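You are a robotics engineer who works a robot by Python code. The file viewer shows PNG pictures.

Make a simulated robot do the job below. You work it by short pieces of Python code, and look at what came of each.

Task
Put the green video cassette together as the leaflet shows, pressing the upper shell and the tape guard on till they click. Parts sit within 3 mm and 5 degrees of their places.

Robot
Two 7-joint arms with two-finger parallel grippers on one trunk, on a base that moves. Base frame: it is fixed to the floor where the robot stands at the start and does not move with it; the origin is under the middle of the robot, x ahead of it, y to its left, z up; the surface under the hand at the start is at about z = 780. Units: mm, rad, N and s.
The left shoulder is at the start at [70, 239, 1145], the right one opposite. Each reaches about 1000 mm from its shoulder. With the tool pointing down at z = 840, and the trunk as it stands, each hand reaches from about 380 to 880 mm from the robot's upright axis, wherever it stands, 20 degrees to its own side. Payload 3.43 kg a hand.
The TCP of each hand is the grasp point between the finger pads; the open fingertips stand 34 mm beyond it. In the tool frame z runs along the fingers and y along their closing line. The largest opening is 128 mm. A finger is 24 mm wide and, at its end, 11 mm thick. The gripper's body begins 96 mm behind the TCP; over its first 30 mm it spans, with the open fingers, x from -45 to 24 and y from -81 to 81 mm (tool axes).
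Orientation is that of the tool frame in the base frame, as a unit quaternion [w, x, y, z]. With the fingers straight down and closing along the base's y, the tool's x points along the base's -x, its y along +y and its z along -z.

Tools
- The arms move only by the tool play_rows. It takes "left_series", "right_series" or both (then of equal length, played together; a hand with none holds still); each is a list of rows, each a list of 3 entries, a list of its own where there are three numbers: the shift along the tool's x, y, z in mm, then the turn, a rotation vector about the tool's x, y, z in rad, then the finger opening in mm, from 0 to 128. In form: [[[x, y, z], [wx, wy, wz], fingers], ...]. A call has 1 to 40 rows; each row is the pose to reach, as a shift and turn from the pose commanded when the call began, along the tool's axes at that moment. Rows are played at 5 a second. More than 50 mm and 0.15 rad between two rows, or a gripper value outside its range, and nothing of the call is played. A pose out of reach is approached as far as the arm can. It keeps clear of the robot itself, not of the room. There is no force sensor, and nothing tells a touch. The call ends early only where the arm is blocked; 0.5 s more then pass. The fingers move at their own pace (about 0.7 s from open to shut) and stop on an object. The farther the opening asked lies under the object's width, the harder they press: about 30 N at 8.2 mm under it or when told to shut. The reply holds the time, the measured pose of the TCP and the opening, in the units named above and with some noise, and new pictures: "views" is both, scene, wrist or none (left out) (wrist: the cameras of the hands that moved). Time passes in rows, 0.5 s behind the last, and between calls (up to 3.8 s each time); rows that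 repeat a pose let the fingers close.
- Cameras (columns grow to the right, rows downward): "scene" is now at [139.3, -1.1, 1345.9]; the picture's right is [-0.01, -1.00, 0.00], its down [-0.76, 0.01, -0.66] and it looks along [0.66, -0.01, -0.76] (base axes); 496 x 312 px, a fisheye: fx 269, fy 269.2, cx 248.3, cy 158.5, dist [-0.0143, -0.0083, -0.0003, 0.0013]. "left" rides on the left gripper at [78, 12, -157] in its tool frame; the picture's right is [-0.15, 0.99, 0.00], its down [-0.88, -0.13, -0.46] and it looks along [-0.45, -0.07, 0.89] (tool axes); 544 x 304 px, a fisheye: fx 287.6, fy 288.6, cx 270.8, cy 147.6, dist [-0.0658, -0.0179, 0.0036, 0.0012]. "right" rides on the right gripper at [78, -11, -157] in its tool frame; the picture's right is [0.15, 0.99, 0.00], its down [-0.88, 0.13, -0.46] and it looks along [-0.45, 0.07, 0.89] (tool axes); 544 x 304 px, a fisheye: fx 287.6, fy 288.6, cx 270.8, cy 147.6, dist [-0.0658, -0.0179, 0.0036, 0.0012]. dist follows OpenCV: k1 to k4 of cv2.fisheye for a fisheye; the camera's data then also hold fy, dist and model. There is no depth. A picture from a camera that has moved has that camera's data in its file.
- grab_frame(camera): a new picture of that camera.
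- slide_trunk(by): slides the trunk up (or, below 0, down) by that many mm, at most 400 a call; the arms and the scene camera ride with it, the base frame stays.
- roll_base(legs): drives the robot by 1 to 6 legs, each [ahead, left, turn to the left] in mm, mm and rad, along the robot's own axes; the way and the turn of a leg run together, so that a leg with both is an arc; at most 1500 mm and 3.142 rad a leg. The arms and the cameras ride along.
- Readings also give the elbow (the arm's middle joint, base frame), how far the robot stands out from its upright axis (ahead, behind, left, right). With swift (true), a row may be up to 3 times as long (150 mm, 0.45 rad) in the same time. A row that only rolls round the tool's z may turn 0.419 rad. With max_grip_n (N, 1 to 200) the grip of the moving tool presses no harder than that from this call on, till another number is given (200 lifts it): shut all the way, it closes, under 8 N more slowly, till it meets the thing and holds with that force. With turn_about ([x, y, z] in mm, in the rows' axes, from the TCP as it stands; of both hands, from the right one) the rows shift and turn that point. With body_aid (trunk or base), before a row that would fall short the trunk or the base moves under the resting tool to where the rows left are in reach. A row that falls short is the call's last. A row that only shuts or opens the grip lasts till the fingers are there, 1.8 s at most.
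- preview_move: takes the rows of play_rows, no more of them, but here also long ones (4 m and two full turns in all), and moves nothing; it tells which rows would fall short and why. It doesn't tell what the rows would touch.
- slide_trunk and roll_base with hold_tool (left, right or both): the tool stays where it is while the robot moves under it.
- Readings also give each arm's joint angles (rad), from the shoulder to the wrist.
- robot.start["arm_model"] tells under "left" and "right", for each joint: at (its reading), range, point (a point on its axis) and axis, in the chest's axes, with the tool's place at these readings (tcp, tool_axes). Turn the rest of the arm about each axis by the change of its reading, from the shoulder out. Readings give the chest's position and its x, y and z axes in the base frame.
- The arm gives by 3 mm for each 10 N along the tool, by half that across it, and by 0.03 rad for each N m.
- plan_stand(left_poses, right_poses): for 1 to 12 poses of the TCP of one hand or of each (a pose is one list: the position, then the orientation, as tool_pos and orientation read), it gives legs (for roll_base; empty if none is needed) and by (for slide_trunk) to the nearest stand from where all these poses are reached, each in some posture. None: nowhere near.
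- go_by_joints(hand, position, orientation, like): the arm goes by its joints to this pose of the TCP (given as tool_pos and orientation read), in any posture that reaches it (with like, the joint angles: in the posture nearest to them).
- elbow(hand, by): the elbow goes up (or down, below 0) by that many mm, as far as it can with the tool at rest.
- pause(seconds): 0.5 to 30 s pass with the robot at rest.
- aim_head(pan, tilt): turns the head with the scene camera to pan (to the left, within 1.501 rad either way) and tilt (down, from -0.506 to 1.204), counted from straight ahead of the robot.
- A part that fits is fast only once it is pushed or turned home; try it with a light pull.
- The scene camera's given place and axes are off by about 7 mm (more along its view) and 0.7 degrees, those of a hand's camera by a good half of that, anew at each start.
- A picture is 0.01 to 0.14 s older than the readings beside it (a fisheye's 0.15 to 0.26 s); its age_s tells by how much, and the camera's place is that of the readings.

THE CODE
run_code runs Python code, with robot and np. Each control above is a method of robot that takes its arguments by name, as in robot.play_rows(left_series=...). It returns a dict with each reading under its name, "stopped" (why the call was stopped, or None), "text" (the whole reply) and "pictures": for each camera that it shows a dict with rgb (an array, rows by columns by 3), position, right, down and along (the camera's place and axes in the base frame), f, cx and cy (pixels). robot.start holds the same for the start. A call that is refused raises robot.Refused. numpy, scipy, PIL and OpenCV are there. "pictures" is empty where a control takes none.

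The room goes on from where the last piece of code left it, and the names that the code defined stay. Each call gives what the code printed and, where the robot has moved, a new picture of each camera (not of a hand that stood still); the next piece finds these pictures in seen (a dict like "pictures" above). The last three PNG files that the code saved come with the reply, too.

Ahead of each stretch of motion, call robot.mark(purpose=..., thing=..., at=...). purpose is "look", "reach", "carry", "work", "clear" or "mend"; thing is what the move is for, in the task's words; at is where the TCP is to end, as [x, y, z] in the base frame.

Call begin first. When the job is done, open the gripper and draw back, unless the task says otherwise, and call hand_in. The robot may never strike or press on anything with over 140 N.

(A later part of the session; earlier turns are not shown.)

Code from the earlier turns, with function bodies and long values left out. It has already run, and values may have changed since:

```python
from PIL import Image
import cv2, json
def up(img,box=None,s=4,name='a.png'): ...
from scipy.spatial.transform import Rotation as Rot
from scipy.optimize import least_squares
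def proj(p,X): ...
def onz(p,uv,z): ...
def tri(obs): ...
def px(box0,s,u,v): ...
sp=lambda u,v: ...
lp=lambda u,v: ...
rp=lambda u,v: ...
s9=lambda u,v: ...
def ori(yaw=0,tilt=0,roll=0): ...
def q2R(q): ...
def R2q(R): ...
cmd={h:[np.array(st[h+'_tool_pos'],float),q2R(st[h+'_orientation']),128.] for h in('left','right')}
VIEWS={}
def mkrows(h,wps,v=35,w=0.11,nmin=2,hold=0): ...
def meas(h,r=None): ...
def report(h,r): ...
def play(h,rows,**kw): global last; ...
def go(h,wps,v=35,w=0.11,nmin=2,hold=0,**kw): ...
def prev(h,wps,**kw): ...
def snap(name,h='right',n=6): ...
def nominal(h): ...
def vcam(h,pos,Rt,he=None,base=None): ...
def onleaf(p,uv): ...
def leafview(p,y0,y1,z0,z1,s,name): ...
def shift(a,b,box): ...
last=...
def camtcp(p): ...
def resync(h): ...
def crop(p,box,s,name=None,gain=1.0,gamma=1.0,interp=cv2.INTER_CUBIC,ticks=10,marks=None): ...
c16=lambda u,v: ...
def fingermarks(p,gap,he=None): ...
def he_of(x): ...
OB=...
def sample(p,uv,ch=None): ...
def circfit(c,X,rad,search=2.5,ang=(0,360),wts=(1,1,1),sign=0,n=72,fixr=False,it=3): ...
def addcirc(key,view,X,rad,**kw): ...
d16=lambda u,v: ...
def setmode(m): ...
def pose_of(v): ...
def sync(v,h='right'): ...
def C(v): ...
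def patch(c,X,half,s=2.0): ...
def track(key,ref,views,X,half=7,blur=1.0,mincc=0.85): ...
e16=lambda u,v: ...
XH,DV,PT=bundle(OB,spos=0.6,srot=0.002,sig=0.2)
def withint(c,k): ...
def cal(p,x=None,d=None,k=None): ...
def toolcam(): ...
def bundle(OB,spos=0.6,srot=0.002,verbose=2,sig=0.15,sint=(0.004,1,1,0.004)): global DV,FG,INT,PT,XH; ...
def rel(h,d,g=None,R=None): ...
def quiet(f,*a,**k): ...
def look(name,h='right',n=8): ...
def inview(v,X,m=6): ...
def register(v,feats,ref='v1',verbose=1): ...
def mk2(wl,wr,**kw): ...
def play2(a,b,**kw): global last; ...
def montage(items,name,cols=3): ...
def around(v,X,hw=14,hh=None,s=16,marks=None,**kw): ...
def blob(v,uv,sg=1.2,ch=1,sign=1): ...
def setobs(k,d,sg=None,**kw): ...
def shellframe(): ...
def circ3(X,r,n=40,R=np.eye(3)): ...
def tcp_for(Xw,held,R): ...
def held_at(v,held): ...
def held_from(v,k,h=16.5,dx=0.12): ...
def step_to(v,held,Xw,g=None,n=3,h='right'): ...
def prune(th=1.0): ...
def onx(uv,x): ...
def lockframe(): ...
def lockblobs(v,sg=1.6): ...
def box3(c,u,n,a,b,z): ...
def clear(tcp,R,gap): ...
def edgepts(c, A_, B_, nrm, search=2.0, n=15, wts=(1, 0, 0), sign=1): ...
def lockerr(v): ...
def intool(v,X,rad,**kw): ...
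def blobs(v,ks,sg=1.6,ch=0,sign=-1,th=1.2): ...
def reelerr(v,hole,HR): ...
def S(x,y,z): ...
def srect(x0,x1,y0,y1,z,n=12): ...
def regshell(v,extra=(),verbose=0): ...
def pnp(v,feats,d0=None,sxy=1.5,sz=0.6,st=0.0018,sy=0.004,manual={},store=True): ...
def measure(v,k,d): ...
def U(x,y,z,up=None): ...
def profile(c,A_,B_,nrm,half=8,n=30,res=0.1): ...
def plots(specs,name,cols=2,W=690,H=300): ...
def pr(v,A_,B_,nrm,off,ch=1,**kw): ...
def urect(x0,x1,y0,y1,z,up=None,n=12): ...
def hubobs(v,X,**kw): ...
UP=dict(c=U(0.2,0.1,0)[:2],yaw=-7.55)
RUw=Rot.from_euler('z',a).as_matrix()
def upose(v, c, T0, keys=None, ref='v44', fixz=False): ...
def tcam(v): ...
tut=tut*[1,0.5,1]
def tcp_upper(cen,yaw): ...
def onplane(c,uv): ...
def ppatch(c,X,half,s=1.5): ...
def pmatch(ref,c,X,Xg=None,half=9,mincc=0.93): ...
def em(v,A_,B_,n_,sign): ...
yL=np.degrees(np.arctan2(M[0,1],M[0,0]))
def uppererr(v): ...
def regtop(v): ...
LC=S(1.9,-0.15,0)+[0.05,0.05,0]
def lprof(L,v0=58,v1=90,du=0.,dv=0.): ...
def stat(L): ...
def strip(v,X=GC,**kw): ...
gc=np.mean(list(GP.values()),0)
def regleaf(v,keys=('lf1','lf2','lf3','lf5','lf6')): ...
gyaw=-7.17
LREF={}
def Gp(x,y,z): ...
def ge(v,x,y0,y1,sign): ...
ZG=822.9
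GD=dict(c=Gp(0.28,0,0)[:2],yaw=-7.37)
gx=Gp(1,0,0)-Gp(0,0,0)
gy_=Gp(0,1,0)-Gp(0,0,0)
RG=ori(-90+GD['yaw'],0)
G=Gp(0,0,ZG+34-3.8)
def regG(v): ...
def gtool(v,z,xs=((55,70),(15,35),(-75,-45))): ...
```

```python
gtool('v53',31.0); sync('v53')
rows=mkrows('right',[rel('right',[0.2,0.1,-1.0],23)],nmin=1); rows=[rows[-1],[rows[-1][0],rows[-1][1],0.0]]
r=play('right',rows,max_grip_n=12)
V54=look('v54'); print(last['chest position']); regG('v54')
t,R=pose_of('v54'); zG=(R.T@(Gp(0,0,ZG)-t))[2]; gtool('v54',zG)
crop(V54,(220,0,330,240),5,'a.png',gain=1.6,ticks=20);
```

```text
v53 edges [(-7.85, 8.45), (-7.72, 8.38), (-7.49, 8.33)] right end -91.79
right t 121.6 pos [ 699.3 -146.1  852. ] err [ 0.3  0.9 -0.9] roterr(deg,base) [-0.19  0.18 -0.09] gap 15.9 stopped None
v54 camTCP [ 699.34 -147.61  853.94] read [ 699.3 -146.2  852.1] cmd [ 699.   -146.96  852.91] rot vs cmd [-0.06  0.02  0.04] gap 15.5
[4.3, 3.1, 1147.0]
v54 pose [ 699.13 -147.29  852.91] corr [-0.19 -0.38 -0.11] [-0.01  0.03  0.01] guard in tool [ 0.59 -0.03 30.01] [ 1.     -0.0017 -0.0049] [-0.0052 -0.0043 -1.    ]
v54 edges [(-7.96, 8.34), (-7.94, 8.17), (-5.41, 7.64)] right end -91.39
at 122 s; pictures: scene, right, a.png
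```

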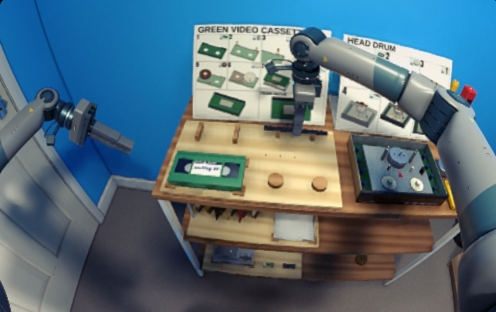

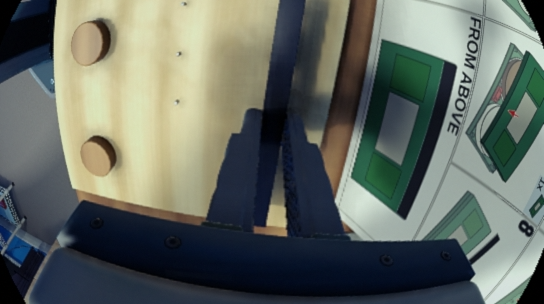

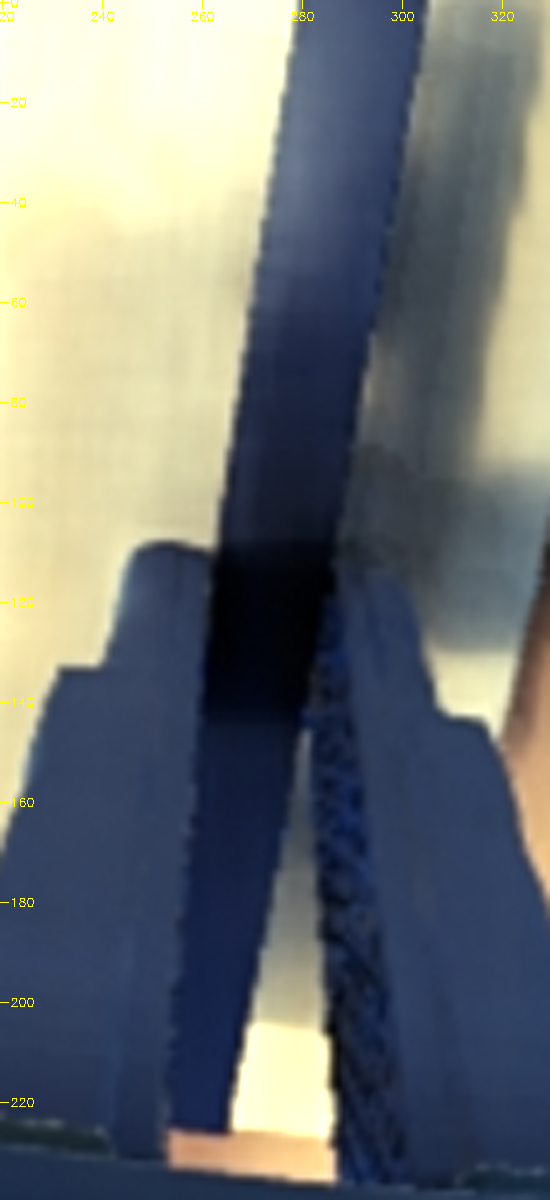

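```python
Pl=np.array([PT[k] for k in('lg1','lg2','lg3','lg6','lf1','lf2','lf3','lf6')]); L0p=Pl.mean(0); nL=np.linalg.svd(Pl-L0p)[2][2]; nL*=np.sign(nL[0]); print(nL,((Pl-L0p)@nL).round(1))
e1=np.cross(nL,[0,0,1]); e1/=np.linalg.norm(e1); e2=np.cross(e1,nL)
Xc=onplane(C('v53'),(403,126)); 
def rect(v,X,hw,hh,s):
    a=(np.arange(int(2*hw*s))+.5)/s-hw; b=hh-(np.arange(int(2*hh*s))+.5)/s; B_,A_=np.meshgrid(b,a,indexing='ij')
    return np.clip(sample(C(v),proj(C(v),X+A_[...,None]*e1+B_[...,None]*e2))*1.6,0,255).astype(np.uint8)
Image.fromarray(rect('v53',Xc,70,45,9.5)).save('a.png')
def lp_(v,A_,B_,n_,off,half,ch=1): t,I=profile(C(v),A_,B_,n_,half=half); return (v,t+off,I[:,ch])
plots([('top edge',[lp_(v,Xc+28*e2-45*e1,Xc+28*e2-25*e1,e2,28,12) for v in('v52','v53','v54')]),('bottom',[lp_(v,Xc-33*e2-45*e1,Xc-33*e2-25*e1,e2,-33,8) for v in('v52','v53','v54')]),
('left',[lp_(v,Xc-10*e2-58*e1,Xc+10*e2-58*e1,e1,-58,8) for v in('v52','v53','v54')]),('right',[lp_(v,Xc-10*e2+58*e1,Xc+10*e2+58*e1,e1,58,8) for v in('v52','v53','v54')])],'b.png')
UF=dict(u1=(np.array([-25.,37,0]),6),u2=(np.array([-25.,-37,0]),6),u3=(np.array([-1.,-26,0]),7),u4=(np.array([-1.,24,0]),7),u5=(np.array([15.,25,0]),6),u6=(np.array([15.,-12,0]),6),u8=(np.array([21.,81,0]),5),u10=(np.array([21.,-81,0]),5))
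cU=U(0,0,PT['lab1'][2]); Rc0=Rot.from_euler('z',yL,degrees=True).as_matrix()
t,R=pose_of('v44'); print('v44 check',R.T@(cU-t))
TC=upose('v51',C('v51'),(Rc0,LC+[0,0,815.9]),fixz=True); print(np.degrees(np.arctan2(TC[0][1,0],TC[0][0,0])),LC)
```

```text
[ 0.8573 -0.0758 -0.5092] [-0.2  0.6 -0.  -0.3  0.1 -0.4  0.2 -0. ]
v44 check [-0.4813 -0.5892 26.479 ]
v51 upper t [573.22  95.21 816.44] drot [-0.37  0.24  0.1 ] {'u2': 0.08, 'u3': 0.2, 'u4': 0.25, 'u6': 0.01, 'u8': 0.09}
-7.154490615418076 [572.6027  95.9285   0.    ]
at 122 s; pictures: a.png, b.png
```

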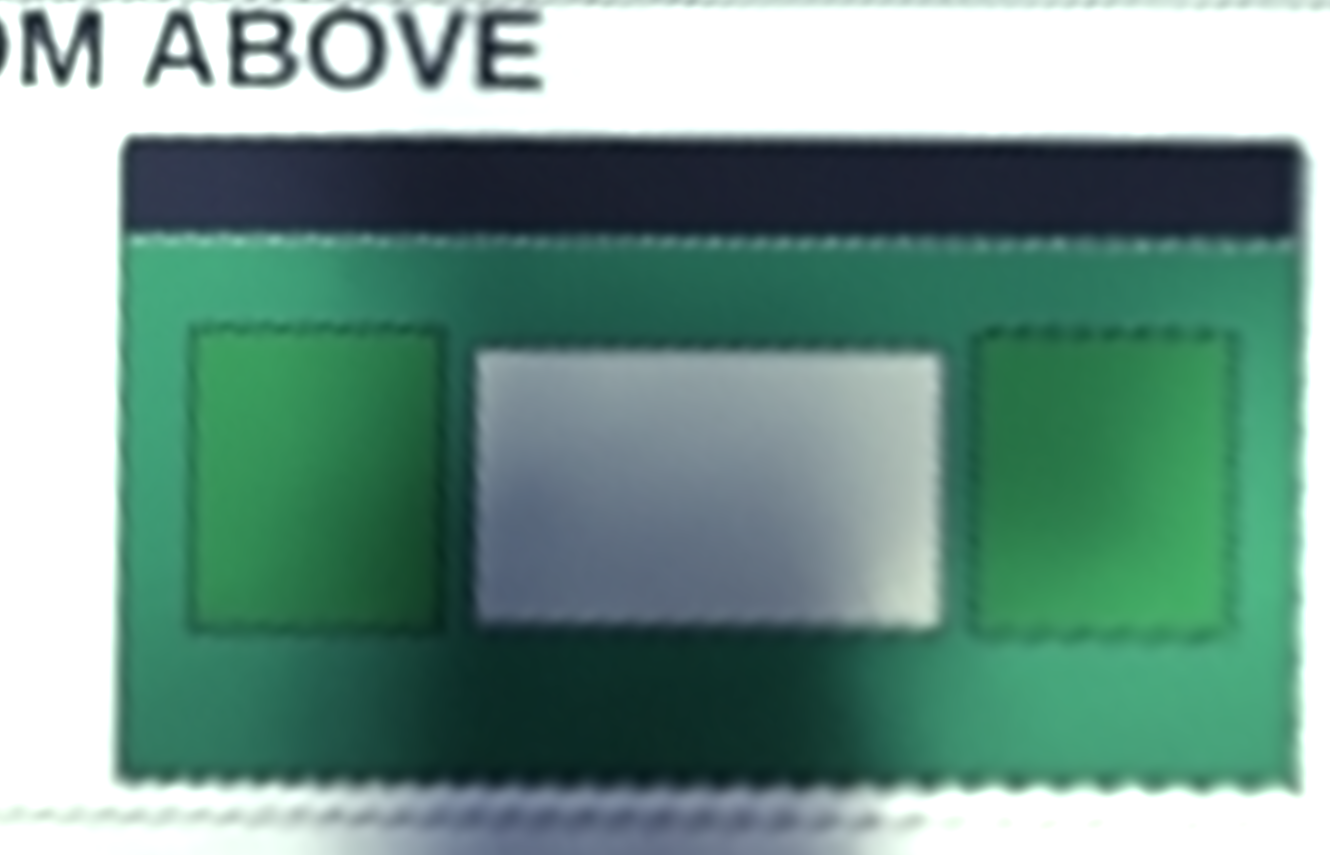

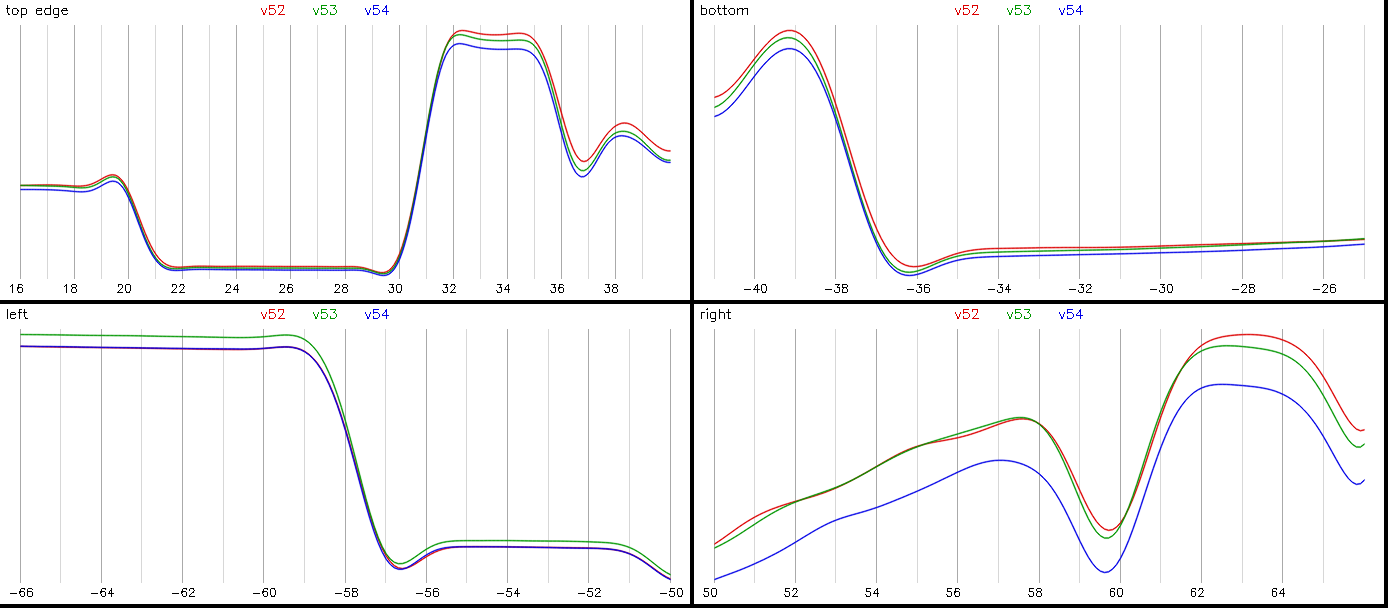

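```python
HG=np.array([0.7,0.05,zG]); cy=-7.15; CC=np.array([573.2,95.3,815.9])
def Cp(x,y,z=0): a=np.radians(cy); return CC+[x*np.cos(a)-y*np.sin(a),x*np.sin(a)+y*np.cos(a),z]
sync('v54'); p0=cmd['right'][0]; RP=ori(-90+cy,0)
tg=tcp_for(Cp(45.3,0,22),HG,RP); print(tg)
robot.mark(purpose='carry',thing='tape guard',at=(tg-[0,0,17]).tolist())
W=[(p0+[0.7,0,17],cmd['right'][1],0),(p0+[-6,30,30],RP,0),(tg+[14,-45,14],RP,0),(tg,RP,0)]
r=go('right',W,v=24)
V55=look('v55'); print(last['chest position'])
up(V55['rgb'],None,2.6,'a.png')
L55=snap('l55','left',8); crop(L55,(160,30,290,135),10,'b.png',gain=1.3);
```

```text
[618.011   88.9733 867.9101]
right t 125.8 pos [617.3  89.8 867.9] err [-0.7  0.8 -0. ] roterr(deg,base) [ 0.15 -0.17  0.02] gap 15.5 stopped None
v55 camTCP [617.19  90.21 868.7 ] read [617.3  90.  867.8] cmd [618.01  88.97 867.91] rot vs cmd [ 0.3  -0.32  0.14] gap 15.5
[5.2, 1.0, 1143.3]
at 126 s; pictures: scene, right, a.png, b.png
```

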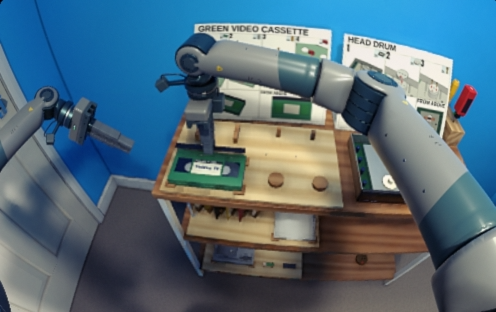

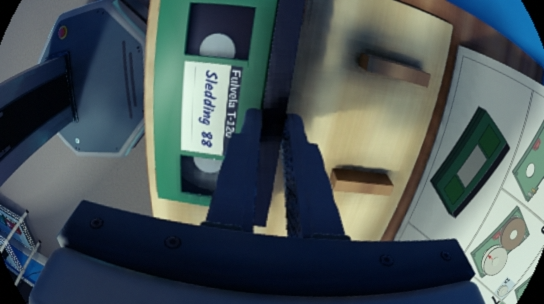

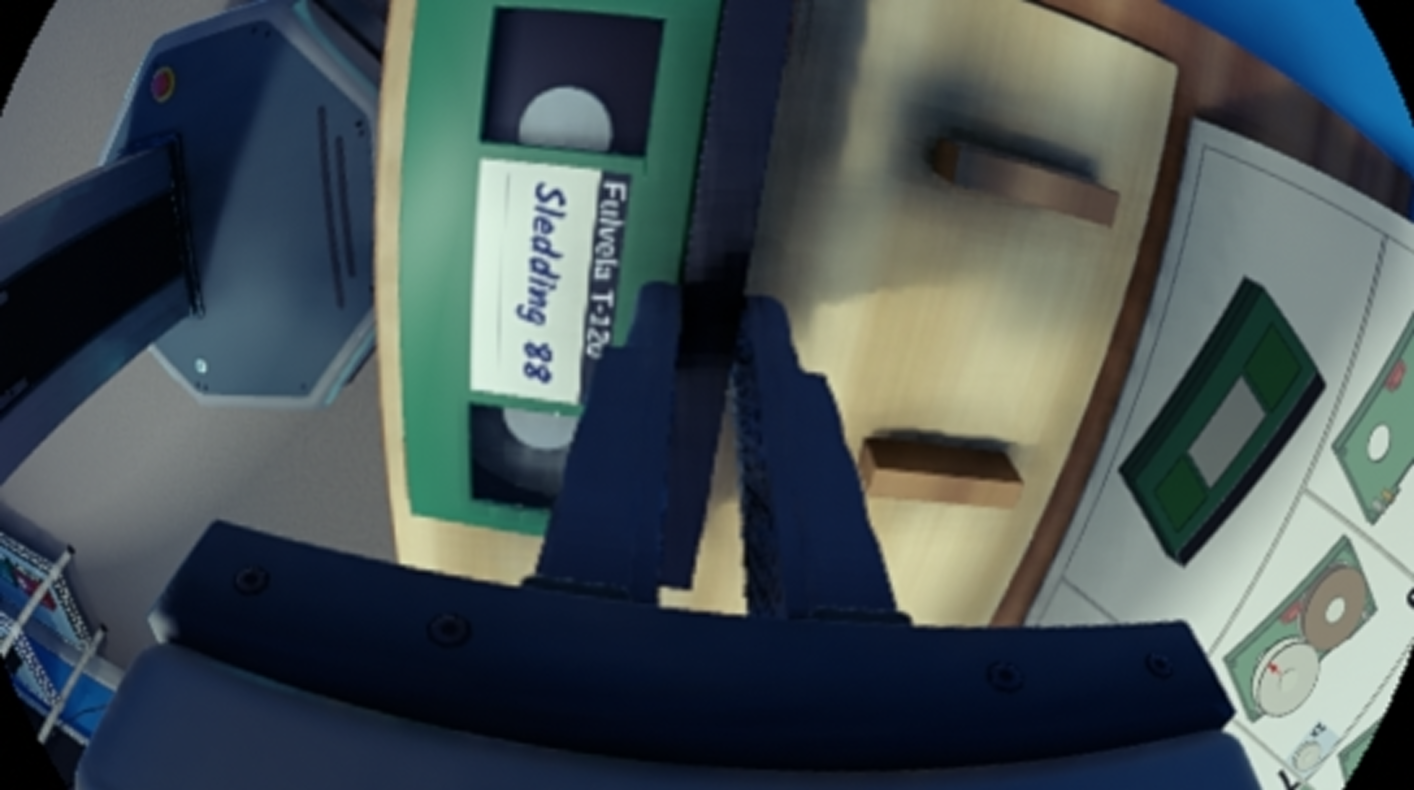

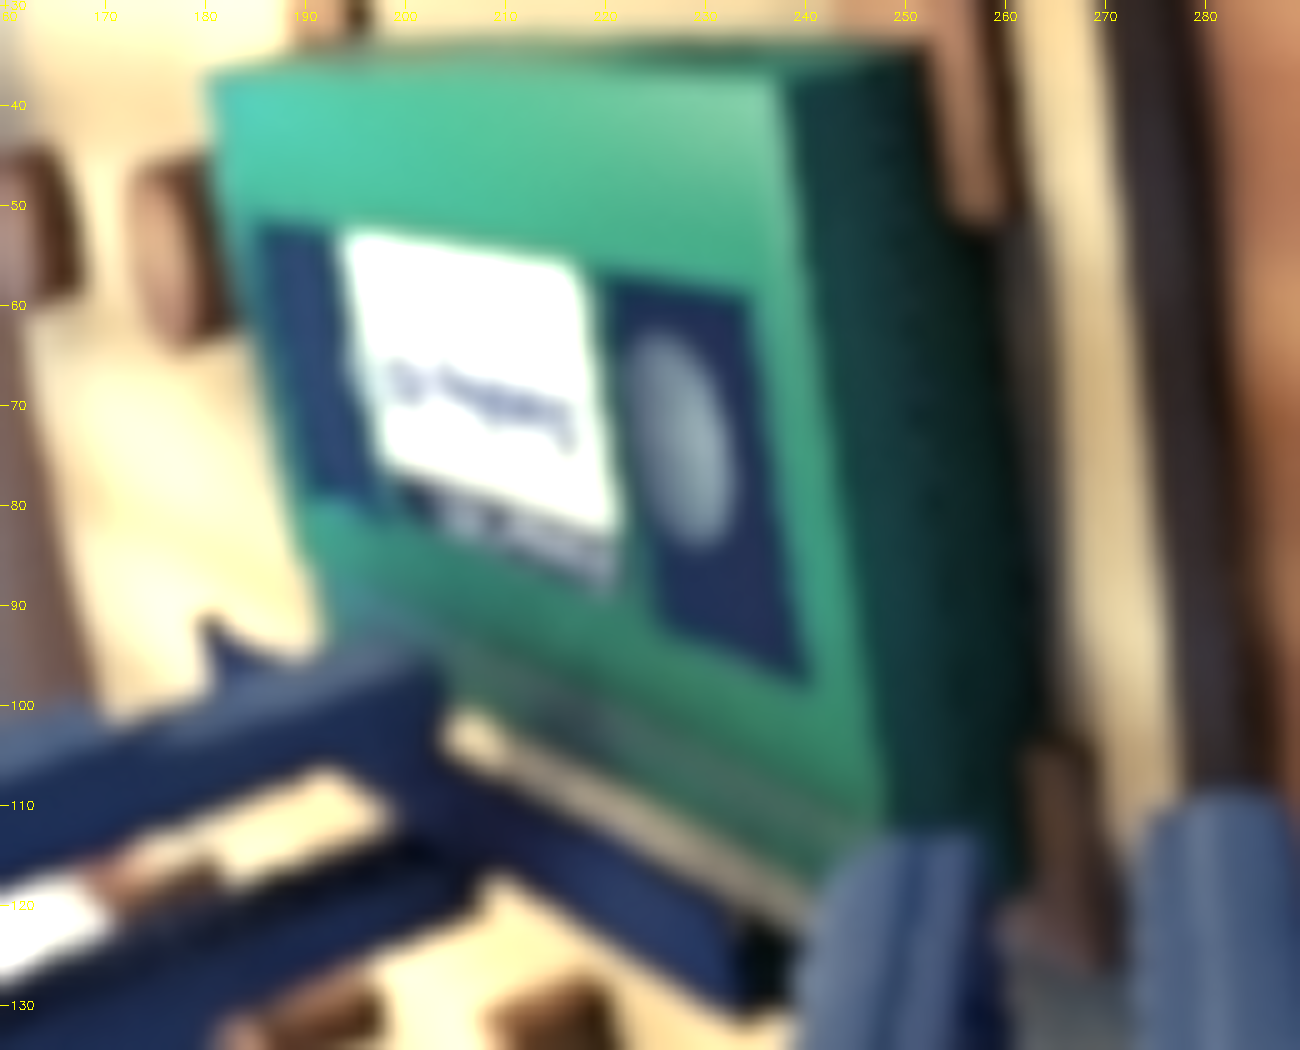

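```python
regleaf('v55')
def gfar(v,z):
    tc=tcam(v); out={}
    for x0,x1 in((60,75),(35,55),(-60,-35),(-88,-68)):
        a=np.median(edgepts(tc,[x0,8,z],[x1,8,z],[0,1,0],search=3,n=9,wts=(1,0,0),sign=1))+8; out[(x0+x1)/2]=round(float(a),2)
    b=np.median(edgepts(tc,[35,-8,z],[72,-8,z],[0,1,0],search=3,n=9,wts=(0,1,0),sign=-1))-8
    e_=np.median(edgepts(tc,[-92.4,-1,z],[-92.4,5,z],[1,0,0],search=3,n=7,wts=(1,0,0),sign=-1))-92.4
    print(v,'far edge',out,'near edge',round(float(b),2),'right end',round(float(e_),2))
gfar('v53',31.0); gfar('v54',zG); gfar('v55',zG)
def caspose(v,keys=('u1','u2','u3','u4','u5','u8')):
    global CC,cy
    T=upose(v,C(v),(Rot.from_euler('z',cy,degrees=True).as_matrix(),CC*[1,1,0]+[0,0,815.9]),keys=keys,fixz=True)
    cy=np.degrees(np.arctan2(T[0][1,0],T[0][0,0])); CC=T[1].copy(); 
    a=np.radians(cy); Mc=np.array([[np.cos(a),np.sin(a),0],[-np.sin(a),np.cos(a),0],[0,0,1]]); cx_,cy_=Mc[0],Mc[1]
    c_=C(v)
    ne=[round(float(np.median(edgepts(c_,Cp(-50.3,y0),Cp(-50.3,y0+30),cx_,search=3,n=9,wts=(1,0,0),sign=-1))-50.3),2) for y0 in(40,-10,-85)]
    re=round(float(np.median(edgepts(c_,Cp(-45,-93),Cp(-10,-93),cy_,search=3,n=9,wts=(1,0,0),sign=-1))-93),2)
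    print('cassette',CC.round(2),'yaw',round(cy,2),'near edge',ne,'right end',re); return Mc
Mc=caspose('v55')
def guarderr(v):
    t,R=pose_of(v); g=Mc@(t+R@HG-CC); ax=Mc@R@GAX
    print(v,'guard in cassette frame',g.round(2),'yaw',round(np.degrees(np.arctan2(-ax[0],ax[1])),2),'pitch (mm at left end)',round(ax[2]*92.5,2),'tool z',(Mc@R[:,2]).round(4)); return g,ax
GAX=np.array([1,0.003,0.]); g,ax=guarderr('v55')
```

```text
v55 pose [617.6   90.12 867.19] corr [ 0.36  0.02 -1.06] [0.06 0.03 0.02] ['lf1', 'lf2', 'lf3', 'lf5', 'lf6']
v53 far edge {67.5: 8.45, 45.0: 8.37, -47.5: 8.37, -78.0: 8.32} near edge -7.77 right end -91.6
v54 far edge {67.5: 8.38, 45.0: 8.14, -47.5: 7.76, -78.0: 7.77} near edge -7.91 right end -91.45
v55 far edge {67.5: 8.08, 45.0: 7.93, -47.5: 8.13, -78.0: 7.79} near edge -9.58 right end -91.17
v55 upper t [573.16  95.37 816.1 ] drot [ 0.2   0.79 -0.21] {'u1': 0.43, 'u2': 0.21, 'u3': 0.16, 'u4': 0.07, 'u5': 0.06, 'u8': 0.19}
cassette [573.16  95.37 816.1 ] yaw -7.36 near edge [-50.67, -51.04, -51.32] right end -92.86
v55 guard in cassette frame [44.89  1.35 21.09] yaw 0.15 pitch (mm at left end) 0.5 tool z [ 0.0032  0.0054 -1.    ]
at 126 s; pictures: none, as the robot has not moved
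```

```python
import inspect
def upose2(v,c,x0,keys,ref='v44',z0=815.9,sz=0.3):
    cr=C(ref); q=np.array(x0,float)
    for it in range(3):
        Rw=Rot.from_euler('z',q[3],degrees=True).as_matrix(); tw=q[:3]; X=[];Uv=[];K=[]
        for k in keys:
            x,h=UF[k]; n=int(h*2); g=np.arange(-n,n+1)/2; A_,B_=np.meshgrid(g,g,indexing='ij'); loc=np.stack([x[0]+A_,x[1]+B_,0*A_],-1)
            g=np.arange(-n-8,n+9)/2; A_,B_=np.meshgrid(g,g,indexing='ij'); loc2=np.stack([x[0]+A_,x[1]+B_,0*A_],-1)
            a_=cv2.GaussianBlur(sample(cr,proj(cr,loc@RUw.T+cU)).mean(-1).astype(np.float32),(0,0),1.5); b_=cv2.GaussianBlur(sample(c,proj(c,loc2@Rw.T+tw)).mean(-1).astype(np.float32),(0,0),1.5)
            a_=np.ascontiguousarray(a_[2:-2,2:-2]); m=cv2.matchTemplate(b_,a_,cv2.TM_CCOEFF_NORMED); i,j=np.unravel_index(m.argmax(),m.shape); w=np.array([[1,0,j],[0,1,i]],np.float32)
            try: cc,w=cv2.findTransformECC(a_,b_,w,cv2.MOTION_TRANSLATION,(3,100,1e-6),None,1)
            except Exception: continue
            if cc<0.88: continue
            X.append(x); Uv.append(proj(c,(x+[(w[1,2]-10)/2,(w[0,2]-10)/2,0])@Rw.T+tw)); K.append(k)
        X=np.array(X);Uv=np.array(Uv)
        f=lambda p:np.r_[((proj(c,X@Rot.from_euler('z',p[3],degrees=True).as_matrix().T+p[:3])-Uv)/0.15).ravel(),(p[2]-z0)/sz]
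        s=least_squares(f,q,loss='soft_l1'); q=s.x
    print(v,q.round(2),dict(zip(K,np.linalg.norm(s.fun[:-1].reshape(-1,2)*0.15,axis=1).round(2).tolist()))); return q
def casedges(v,q,far=False):
    global CC,cy
    CC=q[:3].copy(); cy=q[3]; a=np.radians(cy); Mc=np.array([[np.cos(a),np.sin(a),0],[-np.sin(a),np.cos(a),0],[0,0,1]]); c_=C(v)
    m=lambda A_,B_,n_,w,sg:round(float(np.median(edgepts(c_,A_,B_,n_,search=3,n=9,wts=w,sign=sg))),2)
    print(v,'near',[m(Cp(-50.3,y0),Cp(-50.3,y0+25),Mc[0],(1,0,0),-1) for y0 in(55,25,-60,-88)],'right',m(Cp(-45,-93),Cp(-10,-93),Mc[1],(1,0,0),-1),
      ('far',[m(Cp(50.3,y0,-2),Cp(50.3,y0+25,-2),Mc[0],(1,0,0),1) for y0 in(40,20,-60)],'riser',[m(Cp(35.2,y0),Cp(35.2,y0+25),Mc[0],(0,1,0),-1) for y0 in(55,25,-60,-88)]) if far else '')
    return Mc
ALLK=('u1','u2','u3','u4','u5','u6','u8','u10')
q=upose2('v43',C('v43'),[*cU,UP['yaw']],ALLK,z0=cU[2]); casedges('v43',q,True)
q=upose2('v51',C('v51'),[573.2,95.3,815.9,-7.2],ALLK); casedges('v51',q,True)
q=upose2('v55',C('v55'),[573.2,95.3,815.9,-7.2],ALLK[:5]+('u8',)); Mc=casedges('v55',q); q55=q
HG=np.array([1.0,0.0,zG]); GAX=np.array([1,0.001,0]); g,ax=guarderr('v55')
```

```text
v43 [718.65  75.5  815.86  -7.52] {'u1': 0.2, 'u2': 0.02, 'u3': 0.12, 'u4': 0.04, 'u5': 0.07, 'u6': 0.15, 'u8': 0.1, 'u10': 0.42}
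v43 near [-0.13, -0.32, -0.72, -0.61] right 0.46 ('far', [-1.41, -1.14, -1.97], 'riser', [-0.03, -0.22, -0.45, -0.58])
v51 [573.14  95.25 816.61  -7.08] {'u2': 0.19, 'u3': 0.2, 'u4': 0.21, 'u5': 0.17, 'u6': 0.01, 'u8': 0.09}
v51 near [-0.07, -0.4, -0.71, -0.91] right 1.04 ('far', [0.38, 0.71, -0.78], 'riser', [0.06, -0.17, -0.51, -0.54])
v55 [573.17  95.41 816.28  -7.34] {'u1': 0.49, 'u2': 0.26, 'u3': 0.14, 'u4': 0.06, 'u5': 0.13, 'u8': 0.15}
v55 near [-0.17, -0.33, -0.45, -1.07] right 0.26 
v55 guard in cassette frame [44.83  1.6  20.91] yaw 0.24 pitch (mm at left end) 0.5 tool z [ 0.0032  0.0054 -1.    ]
at 126 s; pictures: none, as the robot has not moved
```

```python
from PIL import Image
im=VIEWS['v55']['rgb']; Image.fromarray(np.clip(im,0,255).astype(np.uint8)).resize((1632,912),Image.LANCZOS).save('/tmp/a.png')
im=VIEWS['L55']['rgb']; Image.fromarray(np.clip(im,0,255).astype(np.uint8)).resize((1632,912),Image.LANCZOS).save('/tmp/b.png')
guarderr('v55'); print(CC,cy,pose_of('v55'))
print([k for k in VIEWS])
```

```text
Traceback (most recent call last):
  File "code104", line 4, in <module>
    im=VIEWS['L55']['rgb']; Image.fromarray(np.clip(im,0,255).astype(np.uint8)).resize((1632,912),Image.LANCZOS).save('/tmp/b.png')
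       ~~~~~^^^^^^^
KeyError: 'L55'
at 126 s; pictures: a.png
```

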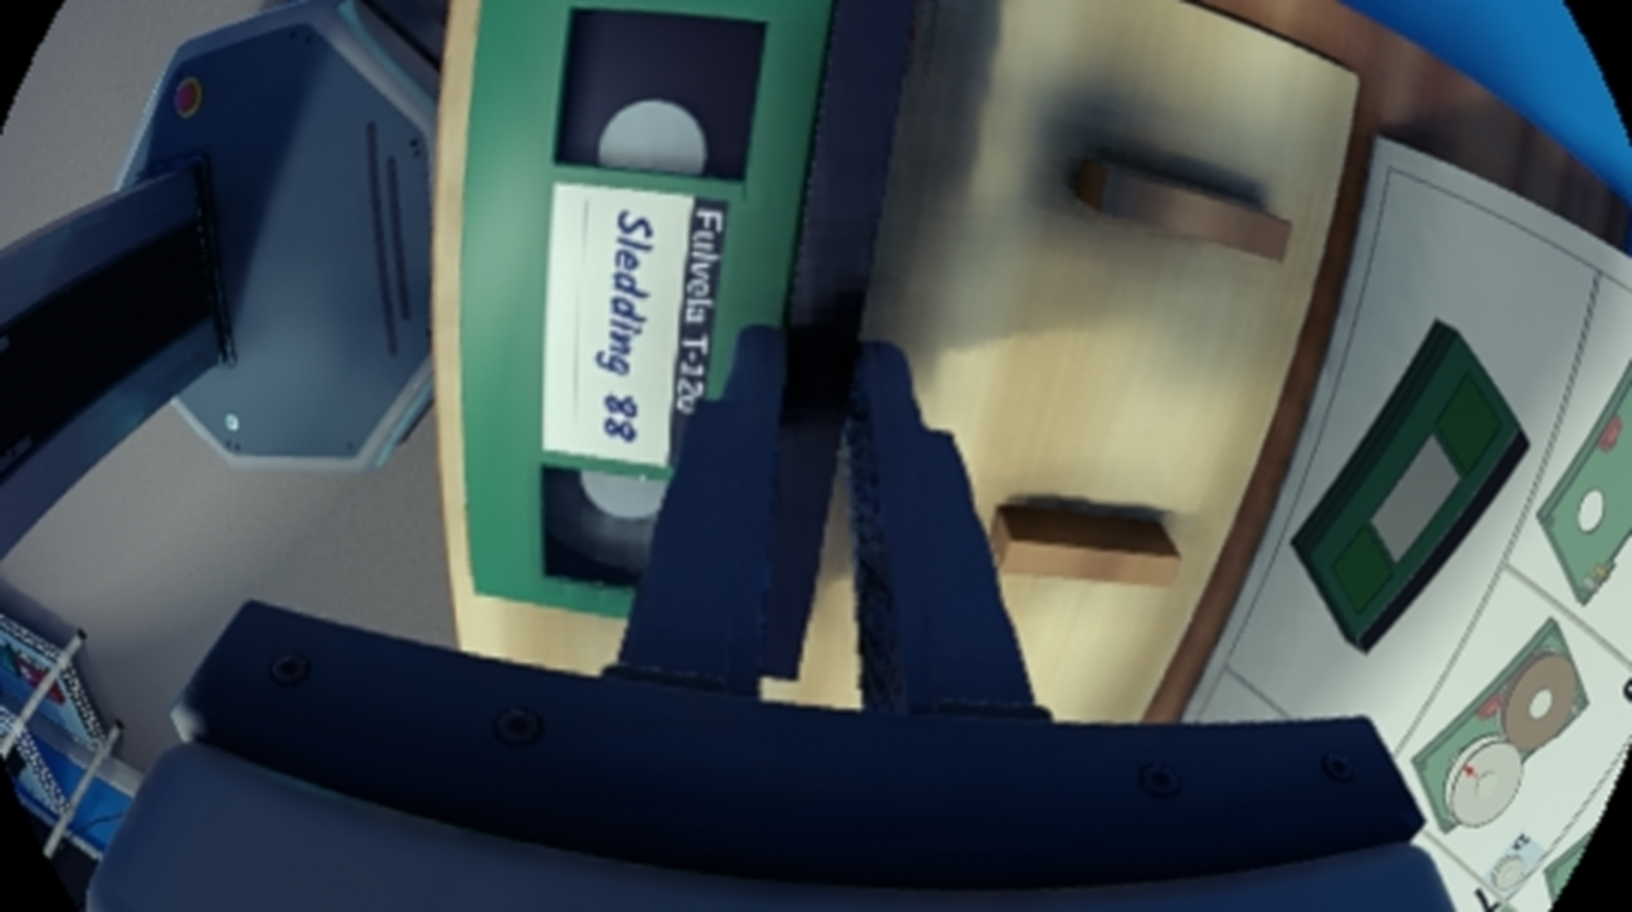

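```python
print([k for k in VIEWS])
guarderr('v55'); print(CC,cy,pose_of('v55'))
p=snap('L56','left',8)
im=p['rgb']; Image.fromarray(np.clip(im,0,255).astype(np.uint8)).resize((1632,912),Image.LANCZOS).save('/tmp/b.png')
```

```text
['leaf', 'S1', 'leaf0', 'leaf1', 'leaf2', 'v1', 'r0', 'v2', 'v3', 'v4', 'v5', 'l5', 'v6', 'l6', 'v7', 'v8', 'v9', 'l9', 'v10', 'v11', 'v12', 'v13', 'v14', 'v15', 'v16', 'v17', 'v18', 'v19', 'v20', 'v21', 'v22', 'v23', 'v24', 'v25', 'v26', 'v27', 'v28', 'v29', 'l29', 'v30', 'v31', 'v32', 'v33', 'v34', 'v35', 'v36', 'v37', 'v38', 'v39', 'v40', 'v41', 'v42', 'v43', 'v44', 'v45', 'v46', 'l46', 'v47', 'l47', 's47', 'v48', 'l48', 'v49', 'l49', 'v50', 'l50', 'v51', 'v52', 'v53', 'v54', 'v55', 'l55']
v55 guard in cassette frame [44.83  1.6  20.91] yaw 0.24 pitch (mm at left end) 0.5 tool z [ 0.0032  0.0054 -1.    ]
[573.1704  95.4054 816.2781] -7.343136717713985 (array([617.6014,  90.1197, 867.1902]), array([[ 0.1226,  0.9924,  0.0038],
       [ 0.9924, -0.1227,  0.005 ],
       [ 0.0054,  0.0032, -1.    ]]))
at 126 s; pictures: b.png
```

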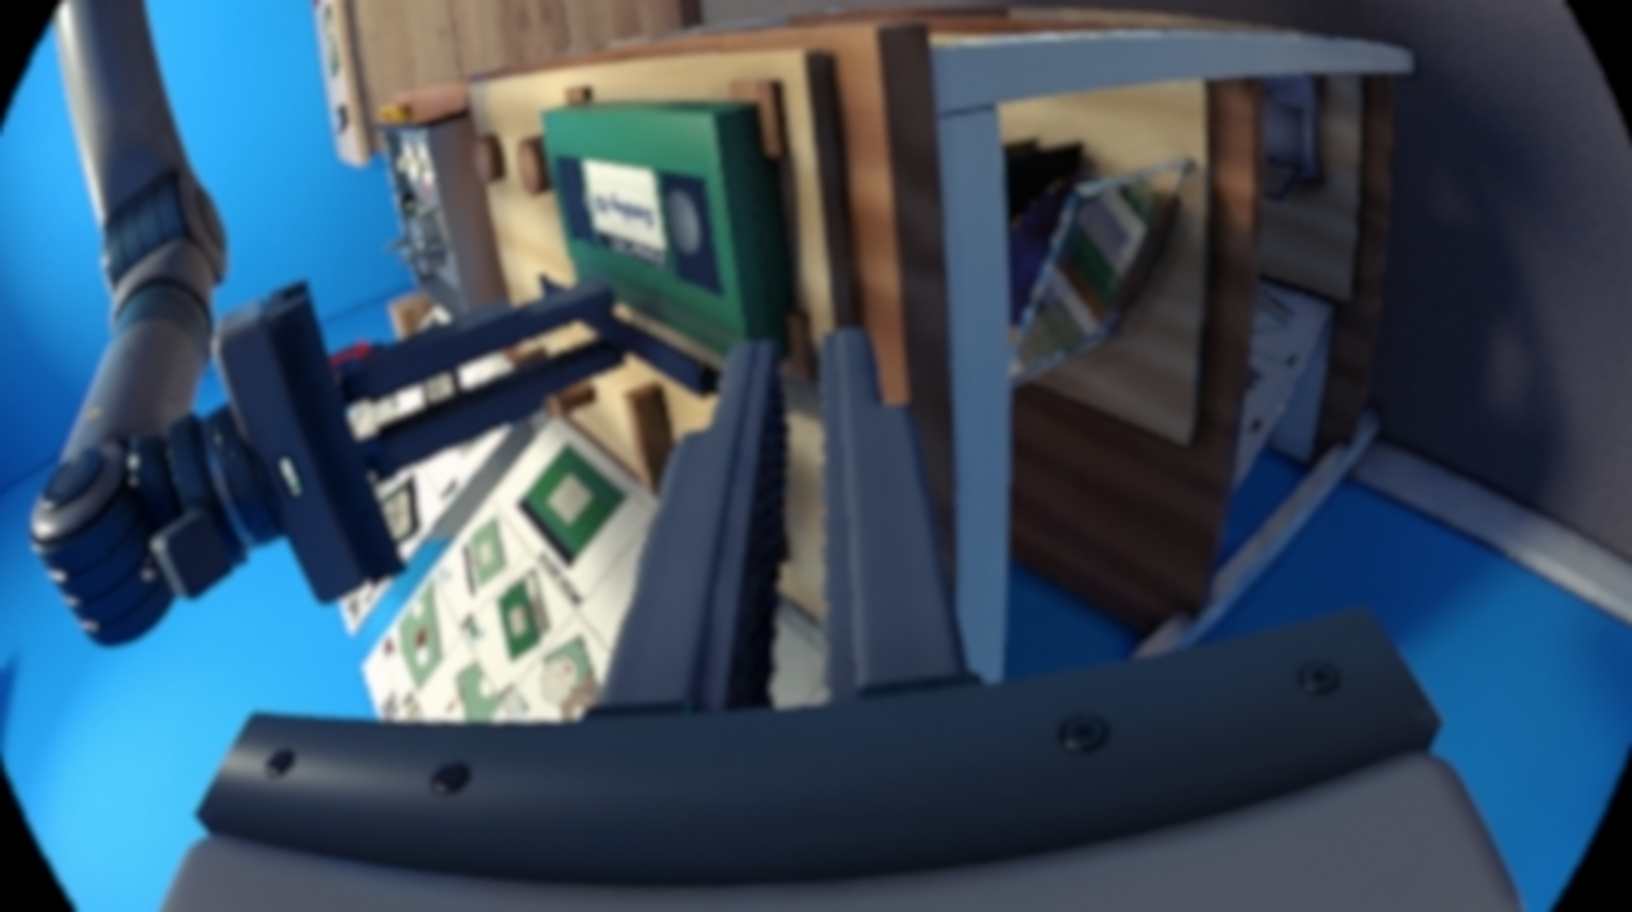

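```python
a=crop(VIEWS['L56'],(170,70,280,150),10,gamma=0.7)
Image.fromarray(a).save('/tmp/a.png')
for k in ['leaf','leaf0','leaf1','leaf2']:
    print(k,VIEWS[k]['rgb'].shape,VIEWS[k].get('cam'))
b=crop(VIEWS['v55'],(420,90,544,304),5,gamma=0.8)
Image.fromarray(b).save('/tmp/b.png')
import glob; print(sorted(glob.glob('/tmp/*.png'))[:80], sorted(glob.glob('*.png'))[:200])
```

```text
leaf (304, 544, 3) right
leaf0 (304, 544, 3) right
leaf1 (304, 544, 3) right
leaf2 (304, 544, 3) right
['/tmp/a.png', '/tmp/b.png'] ['a.png', 'b.png', 'c.png']
at 126 s; pictures: a.png, b.png
```

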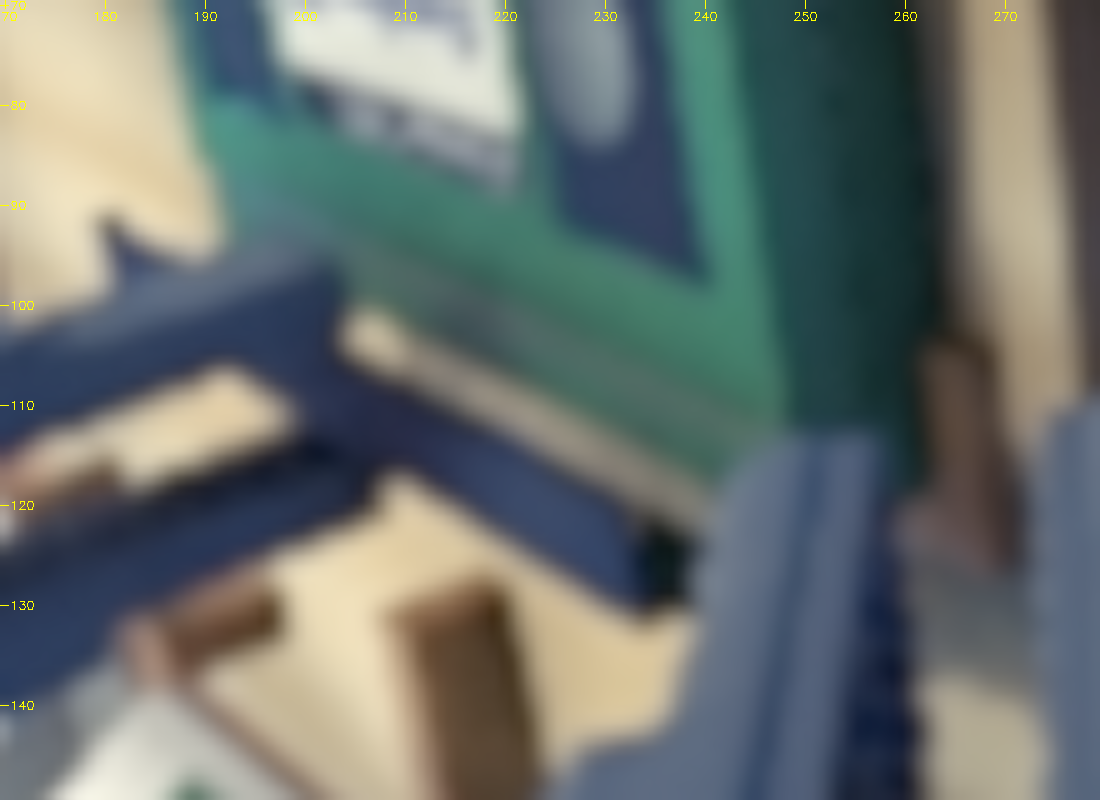

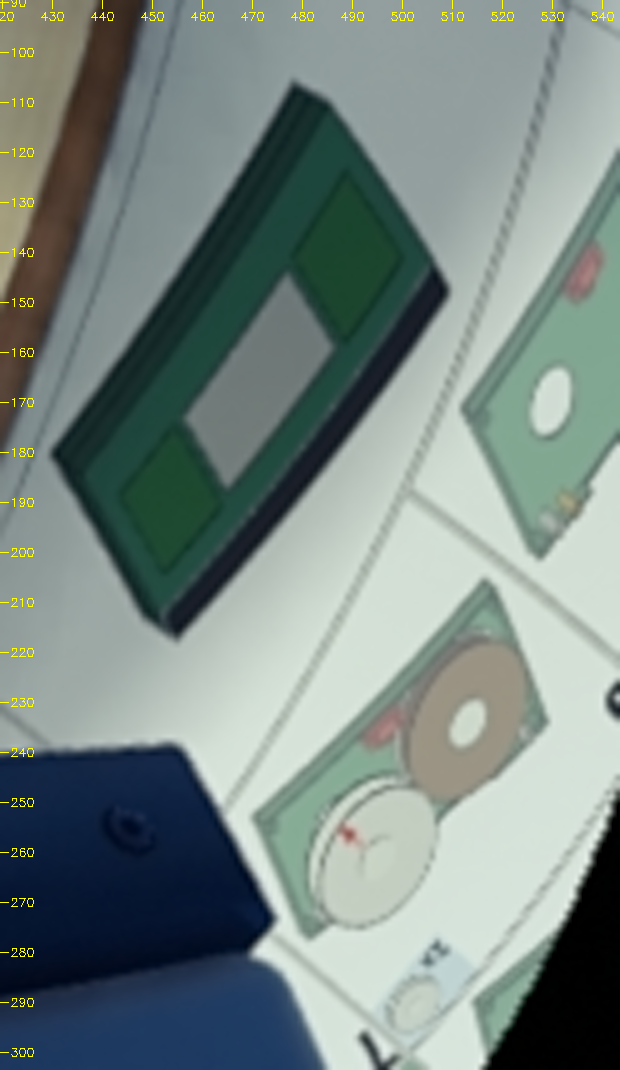

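```python
sync('v55')
t,R=pose_of('v55')
# wanted orientation: guard axis level, along true cassette edge
ax=R@GAX; a=np.radians(cy-0.24); want=np.array([-np.sin(a),np.cos(a),0.0])
Rg=Rot.align_vectors([want,[0,0,-1]],[GAX/np.linalg.norm(GAX),[0,0,1]],weights=[10,1])[0].as_matrix()
print(np.degrees(Rot.from_matrix(Rg@R.T).as_rotvec()).round(2))
Xfin=tcp_for(Cp(44.3,0.2,5.0),HG,Rg); print('final tcp',Xfin.round(2))
robot.mark(purpose='carry',thing='tape guard',at=Xfin.round(1).tolist())
go('right',[(tcp_for(Cp(45.3,0.3,17.0),HG,Rg),Rg,0),(tcp_for(Cp(45.2,0.2,9.5),HG,Rg),Rg,0)],v=4,nmin=4)
look('v56'); snap('l56','left',8)
regleaf('v56')
q56=upose2('v56',C('v56'),q55,ALLK[:5]+('u8',))
Mc=casedges('v56',q56)
guarderr('v56'); gfar('v56',HG[2])
montage([crop(VIEWS['l56'],(170,70,280,150),7,gamma=0.7),crop(VIEWS['v56'],(220,0,330,120),6,gamma=0.6)],'/tmp/a.png',2)
```

```text
[-0.28  0.22 -0.48]
final tcp [617.    88.95 851.29]
right t 127.4 pos [617.8  88.5 856.2] err [-0.1 -0.3  0.4] roterr(deg,base) [-0.38  0.43 -0.02] gap 15.5 stopped None
v56 camTCP [619.45  87.43 857.77] read [617.7  88.3 856. ] cmd [617.89  88.84 855.79] rot vs cmd [-0.34  0.27  0.08] gap 15.5
v56 pose [618.27  87.28 856.5 ] corr [-0.3  -0.58 -0.39] [ 0.04  0.03 -0.07] ['lf1', 'lf2', 'lf3', 'lf5', 'lf6']
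v56 [573.32  95.12 816.26  -7.32] {'u1': 0.56, 'u2': 0.13, 'u3': 0.17, 'u4': 0.08, 'u5': 0.06, 'u8': 0.23}
v56 near [-0.17, -0.29, -0.53, -0.52] right 0.19 
v56 guard in cassette frame [45.42 -1.24 10.22] yaw -0.3 pitch (mm at left end) -0.6 tool z [-0.0058 -0.0064 -1.    ]
v56 far edge {67.5: 8.15, 45.0: 8.06, -47.5: 8.16, -78.0: 7.77} near edge -10.3 right end -91.13
at 128 s; pictures: scene, right, a.png
```

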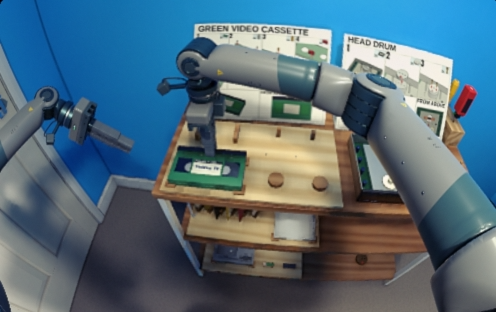

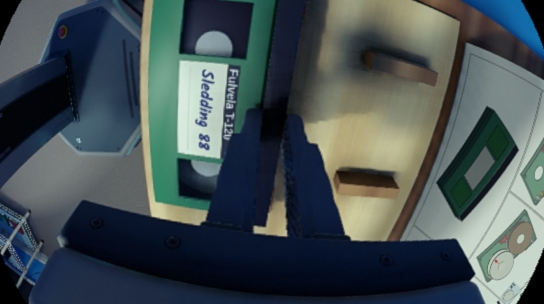

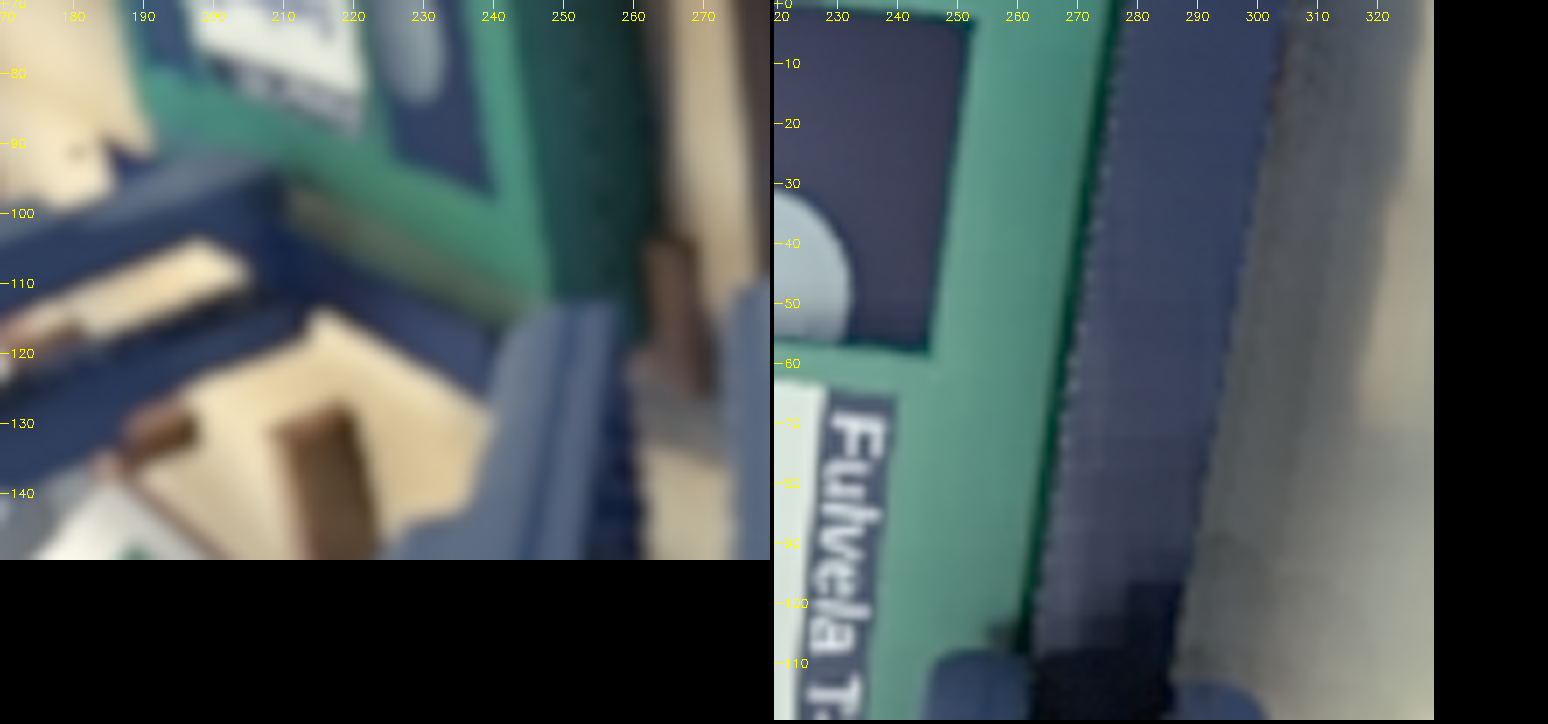

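```python
gfar('v55',HG[2])
sync('v56')
t,R=pose_of('v56')
Rh=Rot.from_rotvec(0.45*Rot.from_matrix(Rg@R.T).as_rotvec()).as_matrix()@R
print(np.degrees(Rot.from_matrix(Rh@R.T).as_rotvec()).round(2))
go('right',[(tcp_for(Cp(44.45,-0.1,5.3),HG,Rh),Rh,0)],v=3,nmin=3)
look('v57'); snap('l57','left',8)
regleaf('v57')
q57=upose2('v57',C('v57'),q56,ALLK[:5]+('u8',))
Mc=casedges('v57',q57)
guarderr('v57'); gfar('v57',HG[2])
montage([crop(VIEWS['l57'],(170,70,280,150),7,gamma=0.7),crop(VIEWS['v57'],(220,0,330,120),6,gamma=0.6),crop(VIEWS['v57'],(220,170,330,250),6,gamma=0.6)],'/tmp/a.png',2)
```

```text
v55 far edge {67.5: 8.08, 45.0: 7.93, -47.5: 8.13, -78.0: 7.79} near edge -9.57 right end -91.14
[ 0.14 -0.17  0.02]
right t 129.0 pos [616.1  88.1 851.8] err [-1.3 -0.4  0.2] roterr(deg,base) [ 0.26 -0.13 -0.07] gap 15.5 stopped None
v57 camTCP [617.23  88.36 852.  ] read [616.   88.2 851.8] cmd [617.37  88.46 851.57] rot vs cmd [ 0.32 -0.38 -0.01] gap 15.5
v57 pose [616.81  87.96 851.77] corr [ 0.2  -0.33 -0.13] [ 0.03 -0.01 -0.03] ['lf1', 'lf2', 'lf3', 'lf5', 'lf6']
v57 [573.3   95.17 816.49  -7.27] {'u1': 0.65, 'u2': 0.07, 'u3': 0.02, 'u4': 0.16, 'u5': 0.31, 'u8': 0.17}
v57 near [-0.11, -0.33, -0.59, -0.68] right 0.41 
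v57 guard in cassette frame [44.11 -0.57  5.27] yaw -0.36 pitch (mm at left end) 0.24 tool z [ 0.0007  0.0026 -1.    ]
v57 far edge {67.5: 8.2, 45.0: 8.23, -47.5: 8.15, -78.0: 7.81} near edge -9.21 right end -91.14
at 130 s; pictures: scene, right, a.png
```

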